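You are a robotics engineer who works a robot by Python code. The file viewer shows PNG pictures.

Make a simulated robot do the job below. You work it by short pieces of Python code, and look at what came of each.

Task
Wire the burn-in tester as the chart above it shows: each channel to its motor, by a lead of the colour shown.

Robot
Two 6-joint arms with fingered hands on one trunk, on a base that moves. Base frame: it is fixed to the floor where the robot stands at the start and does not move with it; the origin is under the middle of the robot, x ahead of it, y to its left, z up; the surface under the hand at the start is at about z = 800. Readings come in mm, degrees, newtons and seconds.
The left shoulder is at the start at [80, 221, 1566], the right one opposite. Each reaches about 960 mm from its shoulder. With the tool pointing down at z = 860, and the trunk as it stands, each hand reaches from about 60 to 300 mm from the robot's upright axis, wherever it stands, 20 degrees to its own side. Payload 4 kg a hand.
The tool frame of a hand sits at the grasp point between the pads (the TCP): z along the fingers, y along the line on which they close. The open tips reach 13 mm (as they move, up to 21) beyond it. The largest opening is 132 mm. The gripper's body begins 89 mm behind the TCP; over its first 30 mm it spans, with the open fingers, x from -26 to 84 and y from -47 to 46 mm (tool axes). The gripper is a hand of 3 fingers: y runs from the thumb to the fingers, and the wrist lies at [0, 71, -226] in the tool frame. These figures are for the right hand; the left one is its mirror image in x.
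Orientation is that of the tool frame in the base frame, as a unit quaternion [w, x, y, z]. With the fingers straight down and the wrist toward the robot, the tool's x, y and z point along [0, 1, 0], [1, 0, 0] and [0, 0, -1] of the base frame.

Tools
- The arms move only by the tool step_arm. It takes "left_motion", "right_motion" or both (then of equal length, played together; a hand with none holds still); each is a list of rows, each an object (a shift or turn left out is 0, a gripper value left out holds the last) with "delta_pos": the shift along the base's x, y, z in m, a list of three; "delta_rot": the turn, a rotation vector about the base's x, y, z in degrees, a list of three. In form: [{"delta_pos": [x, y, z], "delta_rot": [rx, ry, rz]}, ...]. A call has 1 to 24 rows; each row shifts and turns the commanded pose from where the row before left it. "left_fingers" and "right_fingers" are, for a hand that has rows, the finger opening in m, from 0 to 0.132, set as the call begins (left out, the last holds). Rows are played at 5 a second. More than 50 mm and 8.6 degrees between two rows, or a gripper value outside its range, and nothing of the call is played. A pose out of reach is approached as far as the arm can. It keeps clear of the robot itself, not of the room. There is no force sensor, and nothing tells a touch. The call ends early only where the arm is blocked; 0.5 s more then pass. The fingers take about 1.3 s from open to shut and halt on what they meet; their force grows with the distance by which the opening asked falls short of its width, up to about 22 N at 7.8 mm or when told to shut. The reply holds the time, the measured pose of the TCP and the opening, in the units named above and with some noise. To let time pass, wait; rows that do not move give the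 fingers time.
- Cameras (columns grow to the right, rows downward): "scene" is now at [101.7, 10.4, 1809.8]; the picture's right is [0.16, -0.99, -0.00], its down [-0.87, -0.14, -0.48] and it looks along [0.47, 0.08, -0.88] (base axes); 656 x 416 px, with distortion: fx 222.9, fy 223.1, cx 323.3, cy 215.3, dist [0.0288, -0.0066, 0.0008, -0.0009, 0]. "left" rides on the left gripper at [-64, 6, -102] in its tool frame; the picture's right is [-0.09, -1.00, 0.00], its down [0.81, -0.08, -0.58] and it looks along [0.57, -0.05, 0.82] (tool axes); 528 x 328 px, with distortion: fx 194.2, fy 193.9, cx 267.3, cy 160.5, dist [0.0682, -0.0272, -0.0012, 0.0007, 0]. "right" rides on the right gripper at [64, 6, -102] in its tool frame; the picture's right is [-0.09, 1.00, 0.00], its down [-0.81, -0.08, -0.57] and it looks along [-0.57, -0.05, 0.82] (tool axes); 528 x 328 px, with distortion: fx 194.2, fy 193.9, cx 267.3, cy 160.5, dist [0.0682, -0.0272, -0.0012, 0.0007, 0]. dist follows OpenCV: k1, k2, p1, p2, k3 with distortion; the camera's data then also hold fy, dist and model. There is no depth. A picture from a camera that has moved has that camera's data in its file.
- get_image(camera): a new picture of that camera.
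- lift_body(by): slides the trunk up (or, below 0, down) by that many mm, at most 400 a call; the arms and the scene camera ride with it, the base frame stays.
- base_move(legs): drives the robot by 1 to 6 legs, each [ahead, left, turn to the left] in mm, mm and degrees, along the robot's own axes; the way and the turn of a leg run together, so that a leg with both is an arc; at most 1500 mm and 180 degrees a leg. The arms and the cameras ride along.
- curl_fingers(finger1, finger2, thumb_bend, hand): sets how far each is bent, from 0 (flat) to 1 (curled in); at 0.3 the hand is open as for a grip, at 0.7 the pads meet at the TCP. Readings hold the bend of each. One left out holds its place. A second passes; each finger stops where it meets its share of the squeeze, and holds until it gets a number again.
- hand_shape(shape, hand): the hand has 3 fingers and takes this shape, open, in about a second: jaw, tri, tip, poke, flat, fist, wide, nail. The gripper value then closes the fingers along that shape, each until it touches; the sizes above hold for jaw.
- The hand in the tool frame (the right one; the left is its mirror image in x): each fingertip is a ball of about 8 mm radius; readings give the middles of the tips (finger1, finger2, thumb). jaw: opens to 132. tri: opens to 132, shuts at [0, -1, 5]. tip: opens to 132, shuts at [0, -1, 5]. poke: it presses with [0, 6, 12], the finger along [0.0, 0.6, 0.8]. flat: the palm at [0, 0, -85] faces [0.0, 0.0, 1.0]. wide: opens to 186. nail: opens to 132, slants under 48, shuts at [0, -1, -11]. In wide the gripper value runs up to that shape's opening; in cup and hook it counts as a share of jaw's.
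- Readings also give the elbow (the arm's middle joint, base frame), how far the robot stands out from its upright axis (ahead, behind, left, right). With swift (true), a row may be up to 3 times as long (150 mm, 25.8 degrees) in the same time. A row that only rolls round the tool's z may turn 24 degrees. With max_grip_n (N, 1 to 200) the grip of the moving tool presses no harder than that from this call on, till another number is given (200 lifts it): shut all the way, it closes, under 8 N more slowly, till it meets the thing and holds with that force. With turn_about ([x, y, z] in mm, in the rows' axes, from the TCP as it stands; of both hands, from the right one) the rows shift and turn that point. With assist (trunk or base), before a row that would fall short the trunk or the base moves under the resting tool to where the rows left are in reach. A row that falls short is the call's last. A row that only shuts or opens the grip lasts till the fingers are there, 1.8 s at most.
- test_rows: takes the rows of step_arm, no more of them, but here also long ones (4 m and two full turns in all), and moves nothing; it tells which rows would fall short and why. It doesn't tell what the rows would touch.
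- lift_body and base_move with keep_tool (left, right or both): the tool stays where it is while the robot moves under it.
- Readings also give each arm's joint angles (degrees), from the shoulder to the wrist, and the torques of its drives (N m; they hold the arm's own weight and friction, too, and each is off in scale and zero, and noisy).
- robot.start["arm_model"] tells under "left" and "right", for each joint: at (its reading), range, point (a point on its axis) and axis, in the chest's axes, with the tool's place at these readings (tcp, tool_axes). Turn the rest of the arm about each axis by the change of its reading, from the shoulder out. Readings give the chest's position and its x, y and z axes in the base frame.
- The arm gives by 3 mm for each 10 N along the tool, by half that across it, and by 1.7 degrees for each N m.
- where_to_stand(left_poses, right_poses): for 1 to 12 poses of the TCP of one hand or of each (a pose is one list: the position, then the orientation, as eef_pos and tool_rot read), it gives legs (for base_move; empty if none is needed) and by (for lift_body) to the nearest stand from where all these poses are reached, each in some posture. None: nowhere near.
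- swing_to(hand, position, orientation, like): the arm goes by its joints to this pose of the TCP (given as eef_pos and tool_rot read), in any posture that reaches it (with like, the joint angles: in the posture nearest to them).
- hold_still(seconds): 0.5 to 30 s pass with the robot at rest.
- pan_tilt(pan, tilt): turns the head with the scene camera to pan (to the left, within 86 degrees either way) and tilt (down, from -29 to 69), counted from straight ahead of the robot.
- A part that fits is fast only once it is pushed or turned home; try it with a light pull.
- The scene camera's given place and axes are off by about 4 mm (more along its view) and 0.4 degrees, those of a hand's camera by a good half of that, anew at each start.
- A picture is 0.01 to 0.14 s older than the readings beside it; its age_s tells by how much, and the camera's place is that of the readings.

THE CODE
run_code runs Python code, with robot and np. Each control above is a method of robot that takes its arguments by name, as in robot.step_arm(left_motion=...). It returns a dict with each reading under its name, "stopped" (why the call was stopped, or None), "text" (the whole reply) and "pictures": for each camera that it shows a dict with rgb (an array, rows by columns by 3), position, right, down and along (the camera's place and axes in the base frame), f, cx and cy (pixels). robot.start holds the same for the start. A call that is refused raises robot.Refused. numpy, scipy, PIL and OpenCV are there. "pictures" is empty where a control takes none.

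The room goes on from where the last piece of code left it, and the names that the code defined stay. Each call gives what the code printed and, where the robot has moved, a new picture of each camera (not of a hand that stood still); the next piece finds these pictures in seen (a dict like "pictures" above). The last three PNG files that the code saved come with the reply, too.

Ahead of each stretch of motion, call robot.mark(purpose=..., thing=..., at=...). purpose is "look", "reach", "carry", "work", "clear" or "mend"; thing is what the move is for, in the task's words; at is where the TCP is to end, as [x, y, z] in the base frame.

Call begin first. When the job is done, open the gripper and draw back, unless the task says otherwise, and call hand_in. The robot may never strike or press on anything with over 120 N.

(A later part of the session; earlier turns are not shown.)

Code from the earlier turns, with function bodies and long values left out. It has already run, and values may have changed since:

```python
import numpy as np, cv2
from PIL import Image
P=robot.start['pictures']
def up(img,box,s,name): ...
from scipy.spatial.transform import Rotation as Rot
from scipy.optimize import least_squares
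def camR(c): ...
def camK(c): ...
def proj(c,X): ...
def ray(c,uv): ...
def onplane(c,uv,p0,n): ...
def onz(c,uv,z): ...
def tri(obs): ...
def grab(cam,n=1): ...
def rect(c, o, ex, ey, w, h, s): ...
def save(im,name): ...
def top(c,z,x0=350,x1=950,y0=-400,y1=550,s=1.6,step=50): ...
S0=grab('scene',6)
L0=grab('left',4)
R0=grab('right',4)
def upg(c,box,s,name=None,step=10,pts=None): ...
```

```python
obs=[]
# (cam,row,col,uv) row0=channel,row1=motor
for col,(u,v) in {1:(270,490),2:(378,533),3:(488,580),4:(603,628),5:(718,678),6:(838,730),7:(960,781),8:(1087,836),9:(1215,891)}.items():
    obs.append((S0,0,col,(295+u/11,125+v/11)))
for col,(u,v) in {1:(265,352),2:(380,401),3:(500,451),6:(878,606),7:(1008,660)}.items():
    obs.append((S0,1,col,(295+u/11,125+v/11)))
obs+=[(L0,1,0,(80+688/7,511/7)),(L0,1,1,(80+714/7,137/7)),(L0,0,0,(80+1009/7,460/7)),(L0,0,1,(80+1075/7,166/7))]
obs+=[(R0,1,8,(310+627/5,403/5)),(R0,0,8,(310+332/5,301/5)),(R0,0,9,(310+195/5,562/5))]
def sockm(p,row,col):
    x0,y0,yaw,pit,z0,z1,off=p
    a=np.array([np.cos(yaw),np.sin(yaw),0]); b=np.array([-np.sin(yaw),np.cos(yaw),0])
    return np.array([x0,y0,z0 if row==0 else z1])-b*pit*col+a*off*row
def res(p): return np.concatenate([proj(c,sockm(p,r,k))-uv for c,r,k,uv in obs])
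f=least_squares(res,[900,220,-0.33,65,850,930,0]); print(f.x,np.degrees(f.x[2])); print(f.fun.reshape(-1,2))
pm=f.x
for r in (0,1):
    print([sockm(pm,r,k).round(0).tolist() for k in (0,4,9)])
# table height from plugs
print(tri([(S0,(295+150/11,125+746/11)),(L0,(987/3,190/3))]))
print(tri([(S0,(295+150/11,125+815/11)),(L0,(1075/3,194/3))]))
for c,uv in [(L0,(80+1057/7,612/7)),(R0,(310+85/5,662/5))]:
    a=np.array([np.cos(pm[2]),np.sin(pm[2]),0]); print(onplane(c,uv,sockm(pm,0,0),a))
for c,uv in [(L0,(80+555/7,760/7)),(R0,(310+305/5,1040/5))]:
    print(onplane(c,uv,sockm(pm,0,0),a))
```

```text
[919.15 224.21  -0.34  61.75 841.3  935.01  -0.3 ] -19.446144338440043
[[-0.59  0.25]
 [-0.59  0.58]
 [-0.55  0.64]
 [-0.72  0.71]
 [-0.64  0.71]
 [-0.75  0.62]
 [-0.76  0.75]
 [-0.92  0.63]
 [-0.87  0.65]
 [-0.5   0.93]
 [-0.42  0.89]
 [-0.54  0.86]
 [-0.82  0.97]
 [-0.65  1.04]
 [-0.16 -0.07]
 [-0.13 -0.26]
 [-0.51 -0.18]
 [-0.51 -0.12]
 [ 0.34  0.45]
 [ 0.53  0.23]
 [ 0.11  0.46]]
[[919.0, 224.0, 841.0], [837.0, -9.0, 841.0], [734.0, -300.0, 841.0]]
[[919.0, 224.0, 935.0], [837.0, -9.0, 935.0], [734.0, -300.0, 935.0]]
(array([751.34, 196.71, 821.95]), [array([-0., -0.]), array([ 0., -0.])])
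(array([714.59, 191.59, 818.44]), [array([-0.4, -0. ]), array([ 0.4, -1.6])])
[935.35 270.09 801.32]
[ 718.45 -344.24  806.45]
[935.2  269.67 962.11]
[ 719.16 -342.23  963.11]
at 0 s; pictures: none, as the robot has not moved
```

```python
AM=robot.start['arm_model']
def q2R(q): return Rot.from_quat([q[1],q[2],q[3],q[0]]).as_matrix()
def R2q(R):
    q=Rot.from_matrix(R).as_quat(); return [q[3],q[0],q[1],q[2]]
def rod(ax,th):
    K=np.array([[0,-ax[2],ax[1]],[ax[2],0,-ax[0]],[-ax[1],ax[0],0]]); return np.eye(3)+np.sin(th)*K+(1-np.cos(th))*K@K
IDX=[0,1,3,4,5,6]
MD={}
for h in AM:
    m=AM[h]; ax=np.array(m['axis'])[IDX]; ax/=np.linalg.norm(ax,axis=1)[:,None]
    T=np.array(m['tool_axes']).T; U,S_,V=np.linalg.svd(T)
    MD[h]=dict(ax=ax,pt=np.array(m['point'])[IDX],at=np.array(m['at'])[IDX],rg=np.array(m['range'])[IDX],tcp=np.array(m['tcp']),T=U@V)
def fk(h,q,full=False):
    m=MD[h];R=np.eye(3);t=np.zeros(3);P=[];A=[]
    for i in range(6):
        P.append(R@m['pt'][i]+t);A.append(R@m['ax'][i])
        Ri=rod(m['ax'][i],np.radians(q[i]-m['at'][i])); ti=m['pt'][i]-Ri@m['pt'][i]
        t=R@ti+t;R=R@Ri
    p=R@m['tcp']+t
    return (p,R@m['T'],np.array(P),np.array(A)) if full else (p,R@m['T'])
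def ik(h,p,R,q0,it=60):
    m=MD[h];q=np.array(q0,float)
    for k in range(it):
        pp,RR,P,A=fk(h,q,True)
        e=np.r_[(p-pp)/300,Rot.from_matrix(R@RR.T).as_rotvec()]
        if np.linalg.norm(e)<1e-4: break
        J=np.r_[np.cross(A,pp-P).T/300,A.T]
        dq=np.linalg.solve(J.T@J+1e-4*np.eye(6),J.T@e)
        dq*=min(1,0.4/np.abs(dq).max())
        q=np.clip(q+np.degrees(dq),m['rg'][:,0],m['rg'][:,1])
    return q,np.linalg.norm(e)
def Rz(d): return Rot.from_euler('z',d,degrees=True).as_matrix()
SG={'left':1,'right':-1}   # pin points along SG*tool x
def gripR(h,phi,tilt=0,roll=0):
    # plug axis u (horizontal, heading phi); hand leans back from the pin by tilt
    u=np.array([np.cos(np.radians(phi)),np.sin(np.radians(phi)),0]);t=np.radians(tilt)
    dn=np.array([0,0,-1.])
    z=np.cos(t)*dn+np.sin(t)*u; f=np.cos(t)*u-np.sin(t)*dn
    x=SG[h]*f; R=np.c_[x,np.cross(z,x),z]
    return rod(u,np.radians(roll))@R
plugs={'Y1':(-149,[(498,450),(519,418)]),'R1':(-71,[(656,441),(618,423)]),'B1':(167,[(502,551),(494,512)]),'R2':(146,[(502,349),(478,316)]),
'B2':(-120,[(552,203),(585,174)]),'Y2':(-3,[(704,288),(703,245)]),'R4':(49,[(677,153),(706,129)]),'R3':(182,[(471,10),(477,-31)]),'B3':(-85,[(559,-94),(516,-102)]),'Y3':(-116,[(628,-137),(663,-160)])}
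def survey(a0,b0,zc):
    ch=np.array([a0+7,b0,zc])
    for h in ('left','right'):
        # insertion posture
        q=MD[h]['at'].copy()
        for ph in np.linspace(90*SG[h],0,7):
            q,e=ik(h,np.array([650,b0+221*SG[h],950])-ch,gripR(h,ph,6),q)
        qi=q.copy();print(h,'home',qi.round(0),round(e,3))
        for k in range(10):
            out=[]
            for z in (841,935):
                q,e=ik(h,np.array([771,517.5-61.75*k,z])-ch,gripR(h,0,6),qi); out.append(str(q.round(0).astype(int).tolist())+(' OK' if e<1e-3 else ' xx'))
            if (h=='left' and k in(0,4,6)) or (h=='right' and k in (3,5,9)): print('  s',k+1,*out)
        for n,(ph,ps) in plugs.items():
            if (h=='left' and ps[0][1]<150) or (h=='right' and ps[0][1]>330): continue
            ph2=(ph-90*SG[h]+180)%360-180+90*SG[h]
            q=qi.copy()
            for s in np.linspace(0,1,12):
                q,e=ik(h,(1-s)*np.array([650,b0+221*SG[h],950])+s*np.array([*ps[0],813])-ch,gripR(h,ph2*s,6),q)
            print('  ',n,ph2,q.round(0).astype(int).tolist(),'OK' if e<1e-3 else 'xx')
for a0,zc in ((100,1400),(120,1450)):
    print('=====',a0,zc);survey(a0,240,zc)
```

```text
===== 100 1400
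left home [  -9.   14.  103.  -44. -112.  -98.] 0.0
  s 1 [-1, 30, 60, -40, -87, -86] OK [-1, 31, 75, -41, -99, -96] OK
  s 5 [-25, 45, 34, -38, -93, -60] OK [-25, 42, 56, -40, -108, -72] OK
  s 7 [-34, 52, 25, -34, -97, -51] xx [-34, 74, 2, -34, -88, -46] xx
   Y1 211 [12, -12, 110, 39, -89, 114] OK
   R1 -71 [-3, 3, 95, -11, -59, -153] OK
   B1 167 [23, 1, 97, 34, -115, 69] xx
   R2 146 [-10, 0, 98, 38, -115, 80] xx
   B2 240 [-32, 0, 99, 4, -58, 172] xx
   Y2 -3 [-26, 28, 59, -39, -99, -67] OK
   R4 49 [-35, 60, 2, -8, -101, -2] xx
right home [  -9.   14.  103.  -44. -112.  -98.] 0.0
  s 4 [-34, 52, 25, -34, -97, -51] xx [-34, 60, 22, -36, -101, -54] xx
  s 6 [-25, 45, 34, -38, -93, -61] OK [-25, 42, 56, -40, -108, -73] OK
  s 10 [-1, 30, 60, -40, -87, -86] OK [-1, 31, 75, -41, -99, -96] OK
   B2 -120 [-21, 14, 80, 32, -115, 64] xx
   Y2 -3 [-34, 43, 34, -34, -98, -49] OK
   R4 49 [-21, 11, 84, -34, -73, -112] OK
   R3 -178 [14, -9, 107, 40, -111, 87] OK
   B3 -85 [10, 11, 87, -20, -115, -22] xx
   Y3 -116 [18, 27, 62, 1, -115, 11] xx
===== 120 1450
left home [  -9.    9.  102.  -43. -107.  -93.] 0.0
  s 1 [-1, 28, 56, -41, -82, -81] OK [-1, 27, 74, -40, -95, -92] OK
  s 5 [-26, 46, 23, -38, -86, -54] OK [-26, 38, 55, -39, -104, -68] OK
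  s 7 [-35, 55, 10, -33, -87, -44] xx [-35, 59, 15, -34, -95, -49] xx
   Y1 211 [12, -14, 104, 40, -82, 108] OK
   R1 -71 [-3, 0, 90, -12, -51, -151] OK
   B1 167 [24, -1, 91, 31, -115, 62] xx
   R2 146 [-11, -2, 92, 36, -109, 75] OK
   B2 240 [-34, -3, 93, 3, -50, 172] xx
   Y2 -3 [-27, 27, 53, -38, -93, -61] OK
   R4 49 [-36, 56, 2, -7, -98, -1] xx
right home [  -9.    9.  102.  -43. -107.  -93.] 0.0
  s 4 [-35, 55, 10, -33, -87, -44] xx [-35, 70, 2, -34, -85, -43] xx
  s 6 [-26, 46, 24, -38, -86, -54] OK [-26, 38, 55, -39, -104, -68] OK
  s 10 [-1, 28, 56, -41, -82, -81] OK [-1, 27, 74, -40, -94, -92] OK
   B2 -120 [-22, 12, 75, 30, -115, 60] OK
   Y2 -3 [-35, 49, 13, -34, -86, -40] OK
   R4 49 [-22, 9, 79, -35, -67, -107] OK
   R3 -178 [15, -11, 101, 38, -105, 80] OK
   B3 -85 [11, 8, 80, -18, -115, -20] xx
   Y3 -116 [18, 25, 56, 0, -115, 10] xx
at 0 s; pictures: none, as the robot has not moved
```

```python
def marg(h,q):
    rg=MD[h]['rg']; return np.minimum(q-rg[:,0],rg[:,1]-q).min()
def survey2(a0,b0,zc):
    ch=np.array([a0+7,b0,zc]);s=''
    for h in ('left','right'):
        q=MD[h]['at'].copy();home=np.array([650,b0+221*SG[h],950])
        for ph in np.linspace(90*SG[h],0,7):
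            q,e=ik(h,home-ch,gripR(h,ph,6),q)
        qi=q.copy(); s+='\n  '+h+': '
        for k in (range(0,7) if h=='left' else range(3,10)):
            ms=[]
            for z in (841,935):
                q,e=ik(h,np.array([771,517.5-61.75*k,z])-ch,gripR(h,0,6),qi); ms.append(marg(h,q) if e<1e-3 else -1)
            s+=f's{k+1}:{ms[0]:.0f}/{ms[1]:.0f} '
        for n,(ph,ps) in plugs.items():
            if (h=='left' and ps[0][1]<150) or (h=='right' and ps[0][1]>330): continue
            ph2=(ph-90*SG[h]+180)%360-180+90*SG[h]
            q=qi.copy()
            for t in np.linspace(0,1,8):
                q,e=ik(h,(1-t)*home+t*np.array([*ps[0],813])-ch,gripR(h,ph2*t,6),q)
            s+=f'{n}:{marg(h,q) if e<1e-3 else -1:.0f} '
    print(a0,zc,s)
for a0 in (130,170,210):
    for zc in (1480,1520,1566): survey2(a0,240,zc)
```

```text
130 1480 
  left: s1:37/23 s2:33/20 s3:31/16 s4:30/14 s5:-1/14 s6:-1/16 s7:-1/-1 Y1:36 R1:22 B1:2 R2:10 B2:-1 Y2:26 R4:-1 
  right: s4:-1/-1 s5:-1/16 s6:-1/14 s7:30/14 s8:31/16 s9:33/20 s10:37/23 B2:4 Y2:-1 R4:52 R3:13 B3:-1 Y3:-1 
130 1520 
  left: s1:35/29 s2:32/25 s3:23/22 s4:-1/20 s5:-1/20 s6:-1/-1 s7:-1/-1 Y1:41 R1:25 B1:8 R2:16 B2:-1 Y2:27 R4:-1 
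  right: s4:-1/-1 s5:-1/-1 s6:-1/20 s7:-1/20 s8:23/22 s9:33/25 s10:36/29 B2:11 Y2:-1 R4:58 R3:19 B3:2 Y3:10 
130 1566 
  left: s1:-1/35 s2:-1/32 s3:-1/29 s4:-1/28 s5:-1/-1 s6:-1/-1 s7:-1/-1 Y1:47 R1:29 B1:16 R2:23 B2:-1 Y2:-1 R4:-1 
  right: s4:-1/-1 s5:-1/-1 s6:-1/-1 s7:-1/28 s8:-1/29 s9:-1/32 s10:-1/35 B2:21 Y2:-1 R4:49 R3:25 B3:12 Y3:-1 
170 1480 
  left: s1:33/21 s2:29/16 s3:26/13 s4:24/10 s5:24/8 s6:-1/9 s7:-1/12 Y1:36 R1:23 B1:0 R2:11 B2:-1 Y2:21 R4:-1 
  right: s4:-1/12 s5:-1/9 s6:23/8 s7:24/10 s8:26/13 s9:29/17 s10:33/21 B2:4 Y2:21 R4:49 R3:13 B3:-1 Y3:-1 
170 1520 
  left: s1:39/26 s2:35/22 s3:32/18 s4:31/15 s5:-1/14 s6:-1/15 s7:-1/-1 Y1:41 R1:25 B1:6 R2:16 B2:-1 Y2:28 R4:-1 
  right: s4:-1/-1 s5:-1/15 s6:-1/14 s7:31/15 s8:32/18 s9:35/22 s10:39/26 B2:10 Y2:-1 R4:55 R3:18 B3:1 Y3:3 
170 1566 
  left: s1:34/32 s2:31/28 s3:20/24 s4:-1/22 s5:-1/22 s6:-1/20 s7:-1/-1 Y1:46 R1:30 B1:14 R2:23 B2:-1 Y2:12 R4:-1 
  right: s4:-1/-1 s5:-1/21 s6:-1/22 s7:-1/22 s8:20/24 s9:31/28 s10:34/32 B2:19 Y2:-1 R4:58 R3:24 B3:9 Y3:18 
210 1480 
  left: s1:31/19 s2:26/14 s3:22/10 s4:19/7 s5:18/4 s6:19/4 s7:-1/5 Y1:35 R1:24 B1:-1 R2:12 B2:-1 Y2:17 R4:10 
  right: s4:-1/5 s5:19/4 s6:18/4 s7:19/7 s8:22/10 s9:26/14 s10:31/19 B2:5 Y2:14 R4:47 R3:12 B3:-1 Y3:-1 
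210 1520 
  left: s1:36/24 s2:32/19 s3:28/15 s4:26/12 s5:25/10 s6:13/9 s7:-1/12 Y1:40 R1:26 B1:5 R2:18 B2:-1 Y2:24 R4:-1 
  right: s4:-1/12 s5:15/9 s6:25/10 s7:26/12 s8:28/15 s9:32/19 s10:37/24 B2:11 Y2:24 R4:53 R3:17 B3:0 Y3:0 
210 1566 
  left: s1:44/30 s2:39/25 s3:36/21 s4:33/18 s5:-1/16 s6:-1/17 s7:-1/-1 Y1:44 R1:30 B1:12 R2:24 B2:-1 Y2:33 R4:-1 
  right: s4:-1/-1 s5:-1/17 s6:-1/16 s7:33/18 s8:36/21 s9:39/25 s10:44/30 B2:18 Y2:-1 R4:59 R3:24 B3:9 Y3:11
at 0 s; pictures: none, as the robot has not moved
```

```python
PSI=-19.45
RB=Rz(PSI)
def W(p): return RB@np.asarray(p,float)      # bench -> world
def B(p): return np.asarray(p,float)@RB       # world -> bench
for uv in [(283,249),(376,301),(388,308),(240,291)]:
    print(uv,B(onz(S0,uv,15)))
print('base front',onz(S0,(325,311),250),onz(S0,(325,311),350))
ST={}
def upd(r):
    for k,v in r.items():
        if k not in('pictures','text'): ST[k]=v
    return r
upd(robot.start)
def pose(h): return np.array(ST[h+'_eef_pos'],float),q2R(ST[h+'_tool_rot'])
def decomp(h,R,phi0=0):
    f=least_squares(lambda x:Rot.from_matrix(gripR(h,*x)@R.T).as_rotvec(),[phi0,0,0]); return f.x
def mkrows(poses):
    rows=[]
    for (p0,R0_),(p1,R1_) in zip(poses[:-1],poses[1:]):
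        rows.append({'delta_pos':((p1-p0)/1000).tolist(),'delta_rot':np.degrees(Rot.from_matrix(R1_@R0_.T).as_rotvec()).tolist()})
    return rows
def ease(n):
    v=np.ones(n)
    if n>=5: v[0]=0.6;v[-1]=0.45;v[-2]=0.85
    return np.r_[0,np.cumsum(v)/v.sum()]
# ready poses in the robot's present frame
def line(h,x0,x1,n):
    return [((x0+(x1-x0)*s)[:3],gripR(h,*(x0+(x1-x0)*s)[3:])) for s in ease(n)]
pl,Rl=pose('left');pr,Rr=pose('right')
xl=np.r_[pl,decomp('left',Rl,90)];xr=np.r_[pr,decomp('right',Rr,-90)]
print(xl,xr)
tl=np.array([400,187,935,-71,7,0.]);tr=np.array([400,-370,975,-116,7,0.])
rl=mkrows(line('left',xl,tl,22));rr=mkrows(line('right',xr,tr,22))
print(max(np.linalg.norm(r['delta_rot']) for r in rl))
print(robot.test_rows(left_motion=rl,right_motion=rr)['text'])
```

```text
(283, 249) [496.88 655.31  15.  ]
(376, 301) [ 491.52 -189.71   15.  ]
(388, 308) [ 489.39 -285.93   15.  ]
(240, 291) [ 57.23 755.7   15.  ]
base front [247.41  24.09 250.  ] [238.06  23.22 350.  ]
[ 728.    220.8  1036.1    90.02   -0.09  -28.58] [ 630.2  -257.9   986.5   -89.92   -0.08   -0.08]
7.817696133654577
right hand would fall short: row 1, 2, 3, 4, 5, 6, 7, 8, 9, 10, 11, 12, 13, 14, 15, 16, 17, 18, 19, 20, 21, 22 (row 1: joint 5 at its end (1 is at the shoulder); short by 6.0 mm and 1.0 degrees; no clear posture reaches the last pose from here; it does with the base 318.0 mm ahead and 318.0 to the left; it does with the tool turned by [-13.0, -27.0, 4.0] degrees about the base axes; with assist the robot looks for a place from which the rows are in reach)
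left fingertips at the last pose, as now bent (base frame): [[325.0, 174.0, 930.0], [333.0, 151.0, 933.0], [470.0, 211.0, 932.0]]
right fingertips at the last pose, as now bent (base frame): [[470.0, -393.0, 969.0], [459.0, -414.0, 971.0], [331.0, -338.0, 971.0]]
at 0 s; pictures: scene
```

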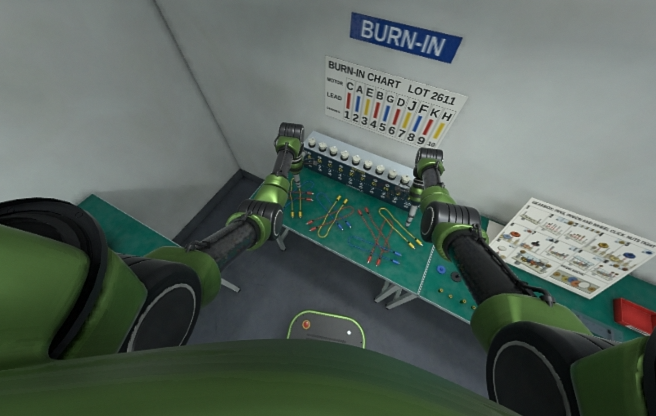

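```python
for uv in [(92,195),(178,245)]: print(B(onz(S0,uv,800)))
def chest(): return np.array(ST['chest position']),np.array(ST['chest axes']).T
def simpath(h,poses,q0=None,ch=None):
    c,Rc=chest() if ch is None else ch
    q=np.array(ST[h+'_joint angles'])[IDX] if q0 is None else q0
    out=[]
    for p,R in poses:
        q,e=ik(h,Rc.T@(p-c),Rc.T@R,q); out.append(np.r_[q,marg(h,q),e*300])
    return np.array(out)
for roll in (15,25):
    tr=np.array([400,-350,960,-116,7,roll])
    P_=[]
    for s in ease(22):
        x=xr+(tr-xr)*s; x[5]=xr[5]+(roll-xr[5])*min(1,s*1.6); P_.append((x[:3],gripR('right',*x[3:])))
    print(simpath('right',P_)[::3])
    rr=mkrows(P_)
    print(robot.test_rows(left_motion=rl,right_motion=rr)['text'])
```

```text
[  91.92 1438.77  800.  ]
[ 99.59 835.69 800.  ]
[[   3.5    47.85   26.11   -2.46 -113.97   -3.78    1.03    0.01]
 [   4.85   34.71   50.58   -1.93 -115.     -1.85    0.     48.92]
 [   6.48   25.26   66.32   -1.42 -115.      0.72    0.     68.1 ]
 [   8.21   17.42   77.84   -1.16 -115.      3.27    0.     70.  ]
 [  10.05   10.34   86.94   -1.19 -115.      5.7     0.     61.06]
 [  12.14    4.83   93.14   -1.4  -115.      7.81    0.     55.27]
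 [  14.63    0.64   97.33   -1.68 -115.      9.44    0.     56.26]
 [  17.35   -3.12  100.73   -2.11 -115.     10.58    0.     54.86]]
right hand would fall short: row 1, 2, 3, 4, 5, 6, 7, 8, 9, 10, 11, 12, 13, 14, 15, 16, 17, 18, 19, 20, 21, 22 (row 1: joint 5 at its end (1 is at the shoulder); short by 6.0 mm and 1.0 degrees; no clear posture reaches the last pose from here; it does with the base -141.0 mm ahead and 141.0 to the left; it does with the tool turned by [4.0, -14.0, 4.0] degrees about the base axes; with assist the robot looks for a place from which the rows are in reach)
left fingertips at the last pose, as now bent (base frame): [[325.0, 174.0, 930.0], [333.0, 151.0, 933.0], [470.0, 211.0, 932.0]]
right fingertips at the last pose, as now bent (base frame): [[469.0, -371.0, 973.0], [458.0, -392.0, 976.0], [334.0, -318.0, 937.0]]
[[   3.5    47.85   26.11   -2.46 -113.97   -3.78    1.03    0.01]
 [   4.87   32.77   54.19   -1.88 -115.     -1.87    0.     46.8 ]
 [   6.47   22.04   71.49   -1.41 -115.      0.8     0.     52.46]
 [   8.07   12.99   83.86   -1.32 -115.      3.52    0.     36.81]
 [   9.67    4.68   93.5    -1.66 -115.      6.25    0.      8.11]
 [  11.49   -1.41   99.55   -2.16 -113.55    8.71    1.45    0.  ]
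 [  13.78   -5.54  103.18   -2.56 -113.24   10.62    1.76    0.  ]
 [  16.34   -9.28  106.13   -3.04 -112.65   12.04    2.35    0.  ]]
right hand would fall short: row 1, 2, 3, 4, 5, 6, 7, 8, 9, 10, 11, 12, 13, 14, 15, 16, 17, 18, 19, 20, 21, 22 (row 1: joint 5 at its end (1 is at the shoulder); short by 7.0 mm and 1.0 degrees; another posture of the arm reaches the last pose; with assist the robot looks for a place from which the rows are in reach)
left fingertips at the last pose, as now bent (base frame): [[325.0, 174.0, 930.0], [333.0, 151.0, 933.0], [470.0, 211.0, 932.0]]
right fingertips at the last pose, as now bent (base frame): [[466.0, -370.0, 986.0], [454.0, -391.0, 988.0], [339.0, -321.0, 925.0]]
at 0 s; pictures: scene
```

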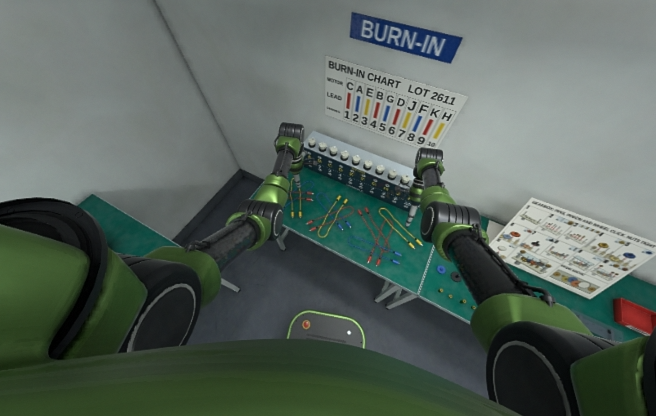

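```python
tr=np.array([420,-330,925,-116,7,20.])
P_=[]
for s in ease(22):
    x=xr+(tr-xr)*s; x[5]=xr[5]+20*min(1,s*2.2)+5*np.sin(np.pi*s); P_.append((x[:3],gripR('right',*x[3:])))
print(simpath('right',P_)[::3])
rr=mkrows(P_)
tl=np.array([425,190,915,-71,7,0.])
PL_=[]
for s in ease(22):
    x=xl+(tl-xl)*s; x[2]=xl[2]+(tl[2]-xl[2])*s**1.6; x[5]=xl[5]*(1-s**1.2); PL_.append((x[:3],gripR('left',*x[3:])))
print(simpath('left',PL_)[::3])
rl=mkrows(PL_)
print(max(np.linalg.norm(r['delta_rot']) for r in rl))
print(robot.test_rows(left_motion=rl,right_motion=rr)['text'])
```

```text
[[   3.5    47.85   26.11   -2.46 -113.97   -3.78    1.03    0.01]
 [   4.63   31.24   56.23   -1.63 -115.     -1.53    0.     34.28]
 [   5.79   19.52   73.59   -1.05 -115.      1.71    0.     18.06]
 [   6.73    9.95   85.14   -1.09 -112.4     5.16    2.6     0.  ]
 [   7.76    4.44   90.35   -1.27 -110.24    8.45    4.76    0.  ]
 [   9.13    0.96   92.94   -1.27 -110.4    11.36    4.6     0.  ]
 [  10.86   -1.84   94.62   -1.15 -111.14   13.87    3.86    0.  ]
 [  12.91   -4.07   95.6    -0.96 -112.1    15.83    2.9     0.  ]]
[[  -0.04   37.45   54.91    0.08 -103.77    0.02   11.23    0.  ]
 [   0.49   31.89   63.98   -5.64 -108.5   -21.26    6.5     0.  ]
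 [   0.07   26.51   71.29  -13.54 -109.15  -45.43    5.85    0.  ]
 [  -1.45   20.46   78.3   -20.9  -105.11  -67.74    9.89    0.  ]
 [  -3.72   13.     85.81  -25.91  -96.88  -87.42   18.12    0.  ]
 [  -6.08    4.08   93.32  -27.63  -84.8  -104.8    30.2     0.  ]
 [  -7.51   -5.82   99.57  -25.35  -69.01 -121.74   45.99    0.  ]
 [  -6.56  -15.04  102.94  -16.93  -51.28 -142.18   29.82    0.01]]
7.861333479894989
right hand would fall short: row 1, 2, 3, 4, 5, 6, 7, 8, 9, 10, 11, 12, 13, 14, 15, 16, 17, 18, 19, 20, 21 (row 1: joint 5 at its end (1 is at the shoulder); short by 6.0 mm and 2.0 degrees; another posture of the arm reaches the last pose; with assist the robot looks for a place from which the rows are in reach)
left fingertips at the last pose, as now bent (base frame): [[350.0, 176.0, 909.0], [358.0, 154.0, 912.0], [495.0, 213.0, 912.0]]
right fingertips at the last pose, as now bent (base frame): [[487.0, -350.0, 946.0], [475.0, -371.0, 949.0], [355.0, -299.0, 897.0]]
at 0 s; pictures: scene
```

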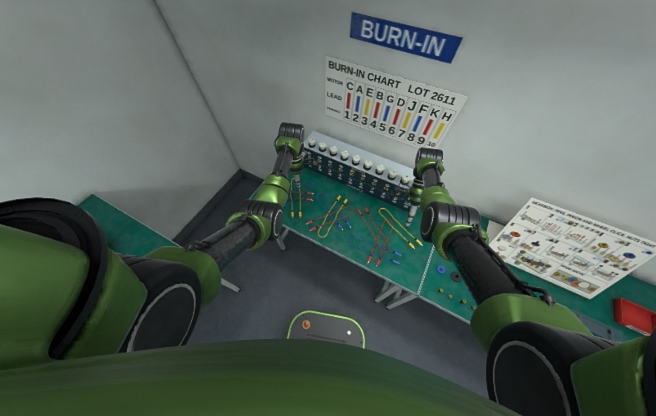

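```python
tr=np.array([430,-330,925,-116,7,24.])
P_=[]
for i,s in enumerate(ease(22)):
    x=xr+(tr-xr)*s; x[5]=xr[5]+24*(1-np.exp(-s*9))+4*np.sin(np.pi*s); P_.append((x[:3],gripR('right',*x[3:])))
print(simpath('right',P_)[::2])
rr=mkrows(P_);print(max(np.linalg.norm(r['delta_rot']) for r in rr))
print(robot.test_rows(left_motion=rl,right_motion=rr)['text'])
```

```text
[[   3.5    47.85   26.11   -2.46 -113.97   -3.78    1.03    0.01]
 [   4.35   28.57   61.47   -1.65 -115.     -2.61    0.     14.52]
 [   5.08   19.19   74.97   -1.19 -113.27   -0.36    1.73    0.  ]
 [   5.66   13.58   81.67   -1.14 -110.53    1.98    4.47    0.  ]
 [   6.22    9.51   85.88   -1.24 -108.85    4.31    6.15    0.  ]
 [   6.81    6.26   88.88   -1.39 -107.84    6.6     7.16    0.  ]
 [   7.46    3.51   91.15   -1.52 -107.29    8.81    7.71    0.  ]
 [   8.23    1.15   92.9    -1.61 -107.1    10.9     7.9     0.  ]
 [   9.13   -0.9    94.24   -1.64 -107.19   12.86    7.81    0.  ]
 [  10.18   -2.7    95.27   -1.61 -107.49   14.65    7.51    0.  ]
 [  11.4    -4.33   96.04   -1.54 -107.91   16.26    7.09    0.  ]
 [  12.29   -5.32   96.44   -1.48 -108.19   17.22    6.81    0.03]]
7.204419945248523
right hand would fall short: row 1, 2, 3, 4, 5, 6, 7, 8, 9, 10, 11, 12, 13, 14, 15, 16, 17, 18, 19, 20, 21 (row 1: joint 5 at its end (1 is at the shoulder); short by 6.0 mm and 6.0 degrees; another posture of the arm reaches the last pose; with assist the robot looks for a place from which the rows are in reach)
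left fingertips at the last pose, as now bent (base frame): [[350.0, 176.0, 909.0], [358.0, 154.0, 912.0], [495.0, 213.0, 912.0]]
right fingertips at the last pose, as now bent (base frame): [[496.0, -349.0, 951.0], [484.0, -370.0, 953.0], [367.0, -300.0, 892.0]]
at 0 s; pictures: scene
```

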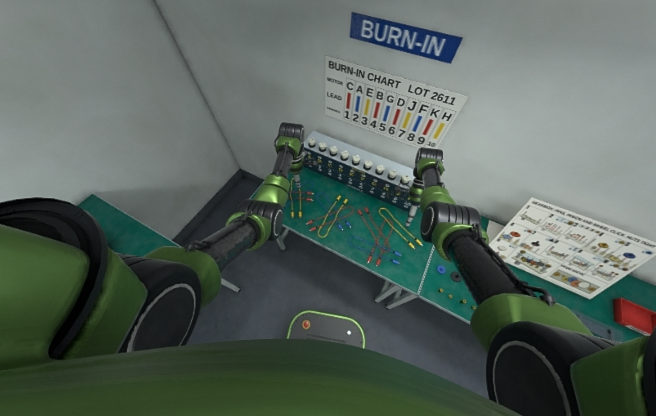

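```python
def jpath(h,p1,R1,n,q1=None,warp=None):
    c,Rc=chest(); q0=np.array(ST[h+'_joint angles'])[IDX]
    q1,e=ik(h,Rc.T@(p1-c),Rc.T@R1,q0 if q1 is None else q1)
    p0,R0_=pose(h); f0,F0=fk(h,q0); dp=p0-(Rc@f0+c); dR=Rot.from_matrix(R0_@(Rc@F0).T).as_rotvec()
    out=[]
    for s in ease(n):
        w=np.full(6,s) if warp is None else warp(s)
        f_,F=fk(h,q0+(q1-q0)*w); out.append((Rc@f_+c+dp*(1-s),Rot.from_rotvec(dR*(1-s)).as_matrix()@Rc@F))
    return out
def wp(s):
    w=np.full(6,s); w[4]=1-(1-s)**4; return w
P_=jpath('right',tr[:3],gripR('right',*tr[3:]),22,warp=wp)
print(np.array([np.r_[p,decomp('right',R,-100)] for p,R in P_])[::2])
rr=mkrows(P_)
print(robot.test_rows(left_motion=rl,right_motion=rr)['text'])
```

```text
[[ 630.2  -257.9   986.5   -89.92   -0.08   -0.08]
 [ 628.29 -266.48  969.81  -91.76    1.      3.26]
 [ 621.21 -276.76  952.3   -94.09    2.14    6.8 ]
 [ 609.49 -286.37  938.11  -96.47    3.12    9.77]
 [ 593.76 -295.21  926.94  -98.9     3.95   12.28]
 [ 574.67 -303.18  918.65 -101.36    4.67   14.45]
 [ 552.82 -310.2   913.17 -103.87    5.29   16.38]
 [ 528.79 -316.25  910.51 -106.41    5.83   18.14]
 [ 503.07 -321.31  910.68 -108.98    6.27   19.8 ]
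 [ 476.13 -325.38  913.71 -111.59    6.63   21.4 ]
 [ 448.35 -328.49  919.61 -114.25    6.89   22.98]
 [ 430.   -330.01  925.   -116.      7.     24.  ]]
every row is in reach
left fingertips at the last pose, as now bent (base frame): [[350.0, 176.0, 909.0], [358.0, 154.0, 912.0], [495.0, 213.0, 912.0]]
right fingertips at the last pose, as now bent (base frame): [[496.0, -350.0, 950.0], [484.0, -371.0, 953.0], [368.0, -301.0, 891.0]]
at 0 s; pictures: scene
```

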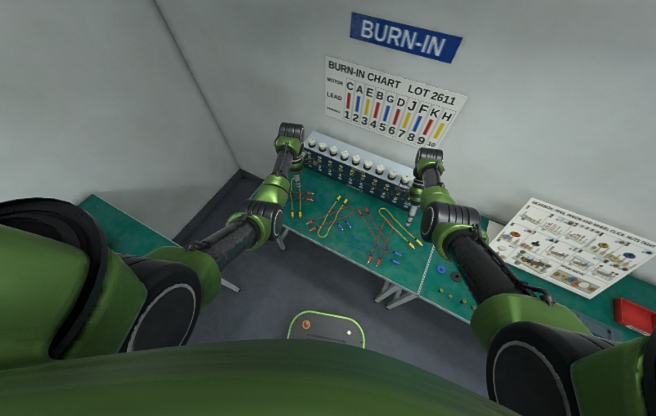

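```python
def show(r):
    upd(r)
    s=f"t={r['time']} stop={r['stopped']}"
    for h in ('left','right'):
        p,R=pose(h); s+=f"\n {h}: bench {B(p).round(1)} ang {decomp(h,RB.T@R,np.degrees(np.arctan2(*((RB.T@R)[:2,0]*SG[h])[::-1]))).round(1)} w={ST[h+'_gripper_width']} q={ST[h+'_joint angles']} tips={ST[h+'_fingertips']} bend={ST[h+'_bend']}"
    print(s,'chest',B(ST['chest position']).round(1))
    return r
robot.mark(purpose='reach',thing='red lead',at=[757,199,900])
upd(robot.hand_shape(shape='nail',hand='left'));upd(robot.hand_shape(shape='nail',hand='right'))
r=show(robot.step_arm(left_motion=rl,right_motion=rr,left_fingers=0.026,right_fingers=0.026))
print(r['text'])
```

```text
t=7.8 stop=None
 left: bench [338.5 319.6 914.9] ang [-51.5   7.1  -0.1] w=25.3 q=[-6.0, -16.5, 0.0, 103.4, -14.5, -48.6, -146.5] tips=[[-12.1, 21.0, -10.3], [12.5, 21.2, -10.3], [0.5, -23.2, -12.2]] bend=[0.68, 0.68, 0.48]
 right: bench [ 513.7 -168.8  925.4] ang [-96.6   7.1  23.9] w=26.5 q=[12.1, -5.8, 0.0, 97.1, -1.5, -108.4, 17.6] tips=[[11.3, 21.3, -11.6], [-12.2, 21.8, -10.9], [0.5, -22.5, -12.4]] bend=[0.67, 0.67, 0.48] chest [   2.     0.5 1567. ]
time: 7.8
left_eef_pos: [425.6, 188.7, 914.9]
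left_tool_rot: [0.037, 0.813, -0.579, 0.05]
left_gripper_width: 25.3
left_shape: nail
left_bend: [0.68, 0.68, 0.48]
left_fingertips: [[-12.1, 21.0, -10.3], [12.5, 21.2, -10.3], [0.5, -23.2, -12.2]]
left_joint angles: [-6.0, -16.5, 0.0, 103.4, -14.5, -48.6, -146.5]
left_joint torques: [-1.11, 2.38, -0.12, 5.35, 0.27, 0.62, 0.01]
left_elbow: [9.4, 229.6, 1191.7]
right_eef_pos: [428.2, -330.2, 925.4]
right_tool_rot: [0.207, 0.835, 0.506, 0.058]
right_gripper_width: 26.5
right_shape: nail
right_bend: [0.67, 0.67, 0.48]
right_fingertips: [[11.3, 21.3, -11.6], [-12.2, 21.8, -10.9], [0.5, -22.5, -12.4]]
right_joint angles: [12.1, -5.8, 0.0, 97.1, -1.5, -108.4, 17.6]
right_joint torques: [-0.74, 6.79, -0.59, 6.63, 0.0, -0.12, 0.09]
right_elbow: [78.8, -220.4, 1190.6]
left joints allow a turn about the tool's z of: [10.0, -110.0]
right joints allow a turn about the tool's z of: [140.0, -190.0]
trunk travel left (down, up): [-819.0, 21.0]
robot x, y, heading: [-0.9, -2.9, 0.0]
stands out: [500.0, 290.0, 299.0, 364.0]
chest position: [2.1, -0.2, 1567.0]
chest axes: [[1.0, 0.0, -0.0012], [0.0, 1.0, 0.0001], [0.0012, -0.0001, 1.0]]
head pan, tilt: [9.3, 61.3]
at 8 s; pictures: scene, right, left
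```

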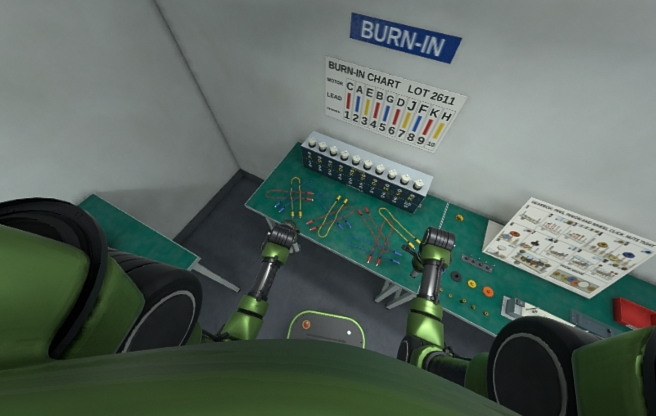

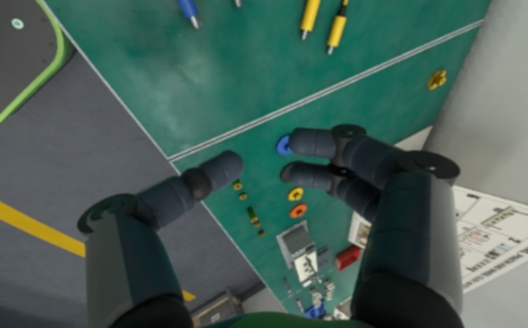

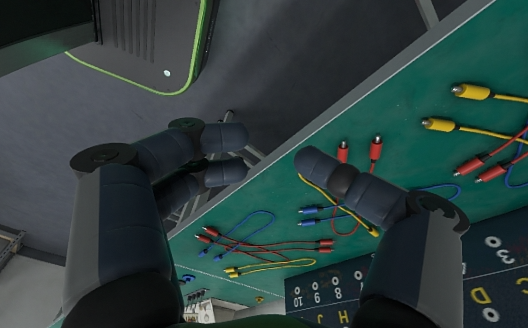

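```python
L1=grab('left',4);R1=grab('right',4);S1=grab('scene',4)
def fingerview(c,h,xp,s=5):
    p,R=pose(h)
    im=rect(c,p+R@np.array([xp,100,-100]),-R[:,1],R[:,2],200,140,s)
    for y in range(-90,100,10):
        cv2.putText(im,str(y),(int((100-y)*s)-10,12),0,0.35,(255,255,0),1)
        for z in range(-90,40,10): cv2.circle(im,(int((100-y)*s),int((z+100)*s)),1,(255,0,255),-1)
    for z in range(-90,40,10): cv2.putText(im,str(z),(0,int((z+100)*s)),0,0.35,(255,255,0),1)
    return im
save(fingerview(L1,'left',-12),'a.png')
upg(L1,(0,0,528,328),3,'b.png',step=0)
upg(R1,(0,0,528,328),3,'c.png',step=0)
```

```text
at 8 s; pictures: a.png, b.png, c.png
```

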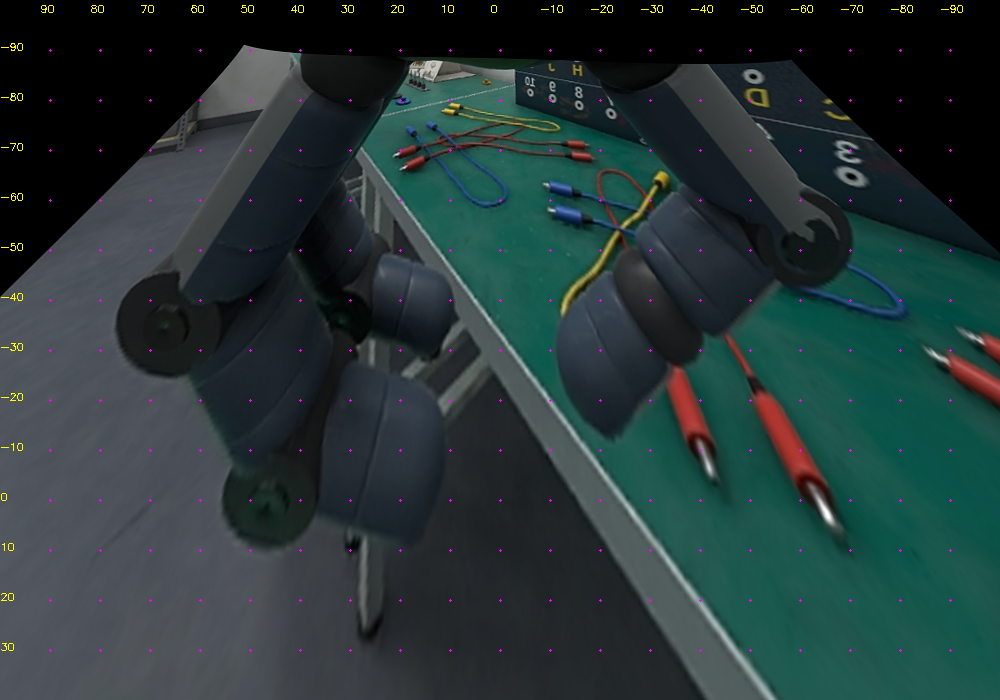

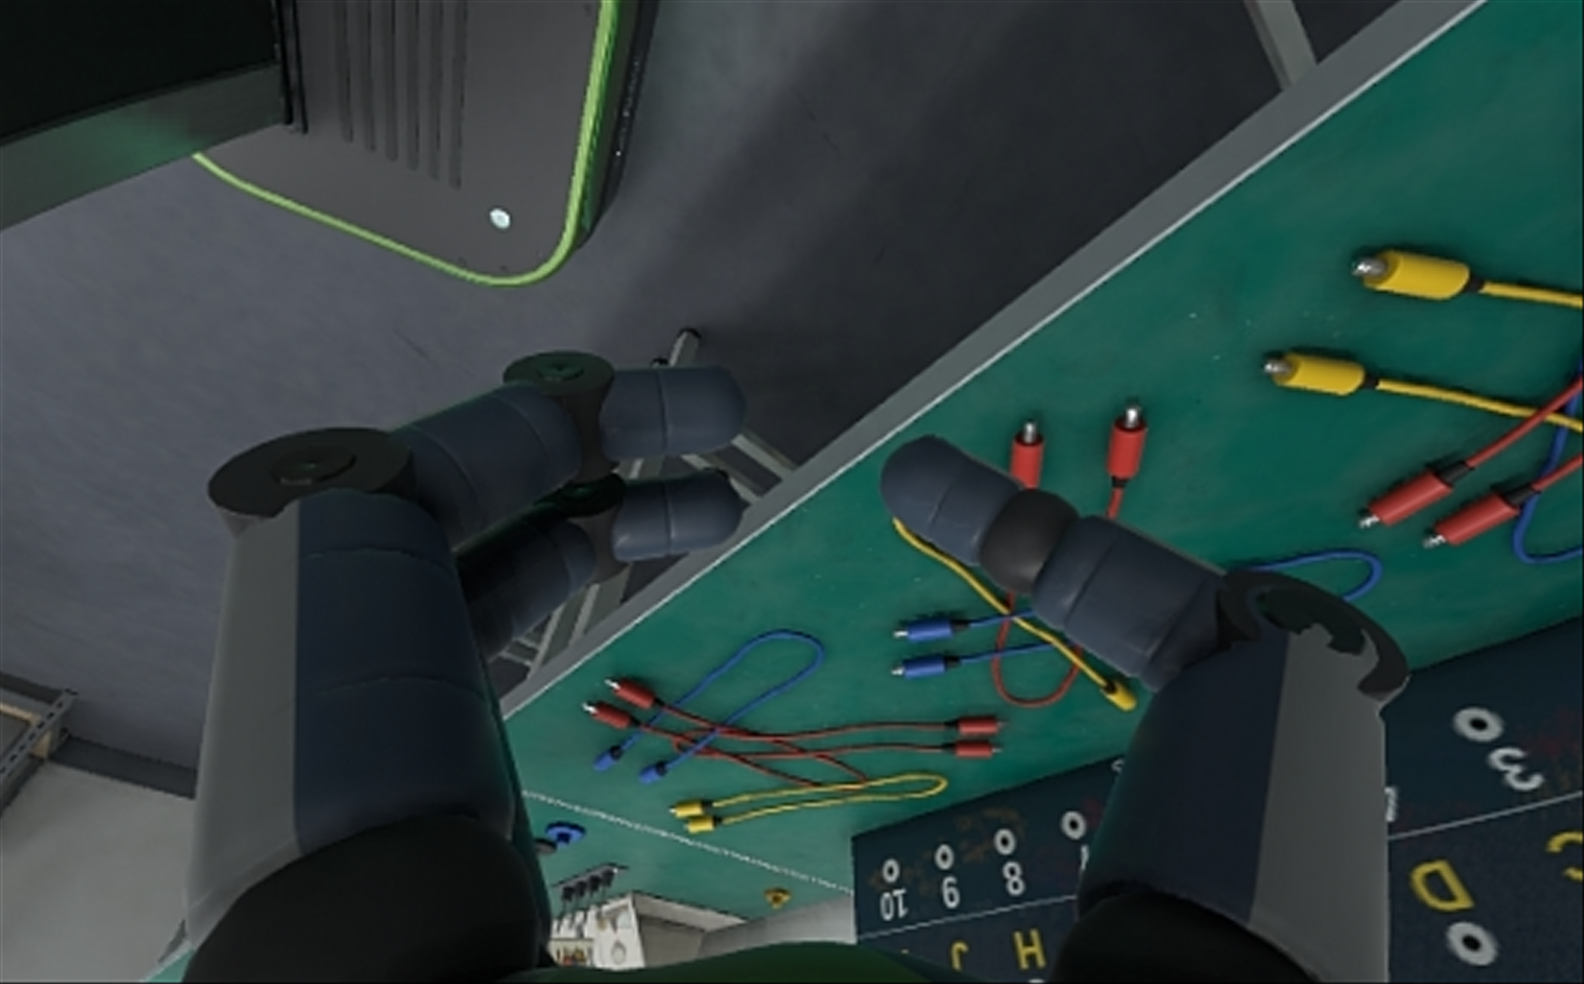

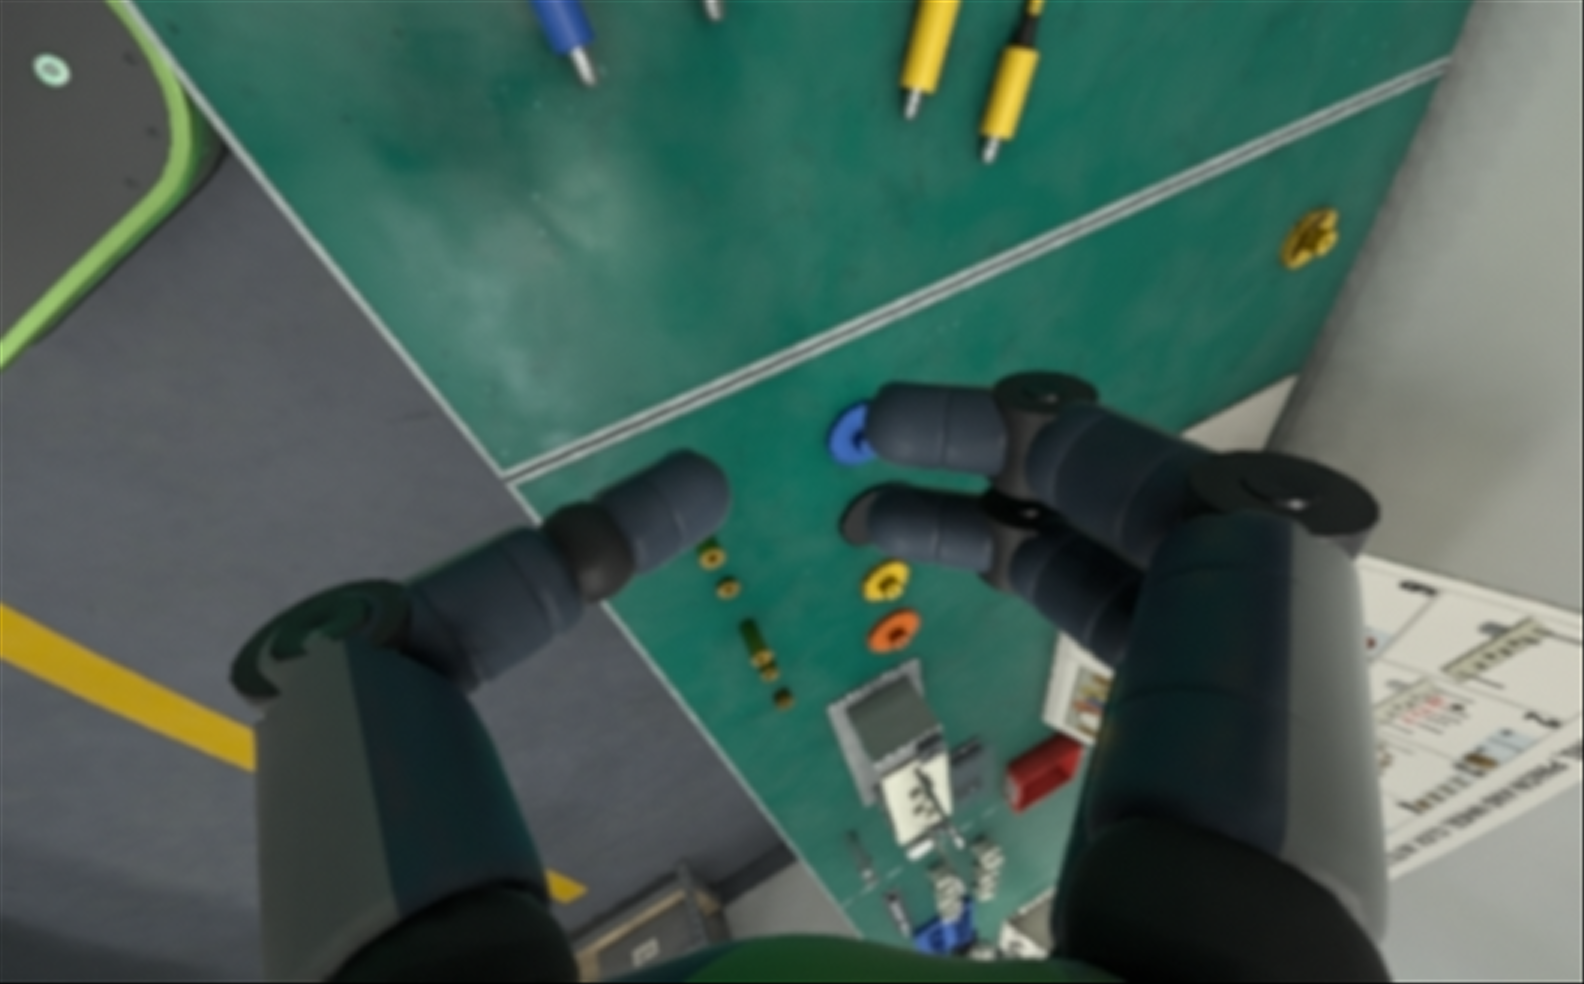

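```python
x,y,hd=ST['robot x, y, heading']
d=W([215,240,0])[:2]-[x,y]; th=np.radians(PSI-hd)
leg=Rz(-np.degrees(th)/2)[:2,:2]@d/(np.sin(th/2)/(th/2))
print(leg)
r=show(robot.base_move(legs=[[float(leg[0]),float(leg[1]),PSI-hd]]))
print(ST['robot x, y, heading'],B([*ST['robot x, y, heading'][:2],0]))
```

```text
[254.07 204.22]
t=10.9 stop=None
 left: bench [641.5 431.5 916. ] ang [-70.9   7.1   0.1] w=25.3 q=[-6.0, -16.5, 0.0, 103.4, -14.5, -48.6, -146.5] tips=[[-12.1, 21.0, -10.3], [12.5, 21.2, -10.3], [0.5, -23.2, -12.2]] bend=[0.68, 0.68, 0.48]
 right: bench [644.9 -87.3 924.5] ang [-116.1    7.2   23.8] w=26.5 q=[12.2, -5.7, 0.0, 97.1, -1.5, -108.4, 17.5] tips=[[11.3, 21.3, -11.6], [-12.2, 21.8, -10.9], [0.5, -22.5, -12.4]] bend=[0.67, 0.67, 0.48] chest [ 216.9  242.  1566.4]
[287.3, 156.0, -19.4] [218.96 242.76   0.  ]
at 11 s; pictures: scene, right, left
```

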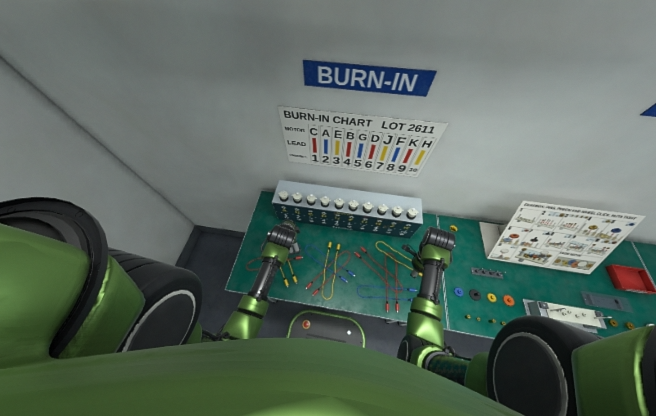

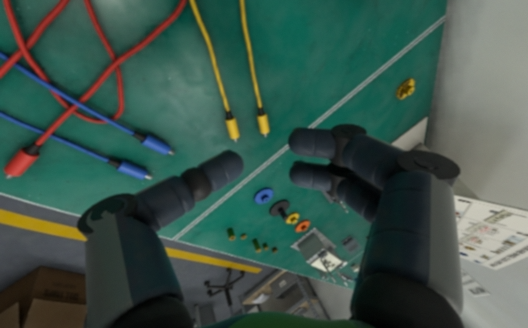

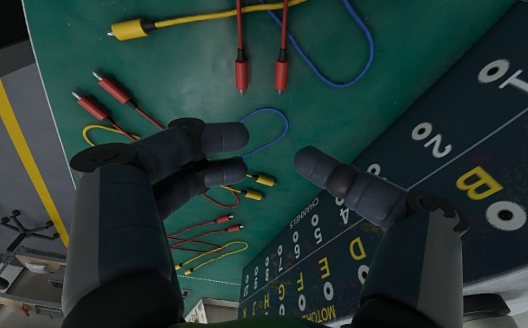

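```python
def grab(cam,n=1):
    ims=[];cs=[];ps=[];qs=[]
    for i in range(n):
        r=robot.get_image(camera=cam); c=r['pictures'][cam]; ims.append(c['rgb'].astype(np.float32)); cs.append(c); upd(r)
        if cam!='scene': p,R=pose(cam); ps.append(p); qs.append(R)
    c=dict(cs[-1]); c['rgb']=np.clip(np.mean(ims,0)+0.5,0,255).astype(np.uint8)
    for k in ('position','right','down','along'): c[k]=np.mean([q[k] for q in cs],0)
    c['name']=cam
    if cam!='scene':
        c['tp']=np.mean(ps,0); c['tR']=Rot.from_matrix(np.array(qs)).mean().as_matrix(); c['sd']=np.std(ps,0)
    return c
L2=grab('left',6);R2=grab('right',6);S2=grab('scene',6)
print(L2['sd'],L2['tR'].T@(L2['position']-L2['tp']),camR(L2)@L2['tR'])
print(R2['sd'],R2['tR'].T@(R2['position']-R2['tp']),camR(R2)@R2['tR'])
A_=W([1,0,0]);B_=W([0,1,0]);Z_=np.array([0,0,1.])
def face(c,a=792,b0=580,b1=-100,z1=980,z0=790,s=2.2):
    return rect(c,W([a,b0,z1]),-B_,-Z_,b0-b1,z1-z0,s)
save(np.vstack([face(c) for c in (L0,L1,L2)]),'a.png')
upg(L2,(0,0,528,328),3,'b.png',step=0)
upg(S2,(220,90,470,330),5,'c.png',step=0)
```

```text
[0. 0. 0.] [ -64.05    5.26 -102.65] [[-0.09 -1.    0.  ]
 [ 0.81 -0.08 -0.58]
 [ 0.57 -0.05  0.82]]
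[0. 0. 0.] [  62.8     4.33 -103.19] [[-0.09  1.   -0.  ]
 [-0.82 -0.08 -0.57]
 [-0.57 -0.05  0.82]]
at 11 s; pictures: a.png, b.png, c.png
```

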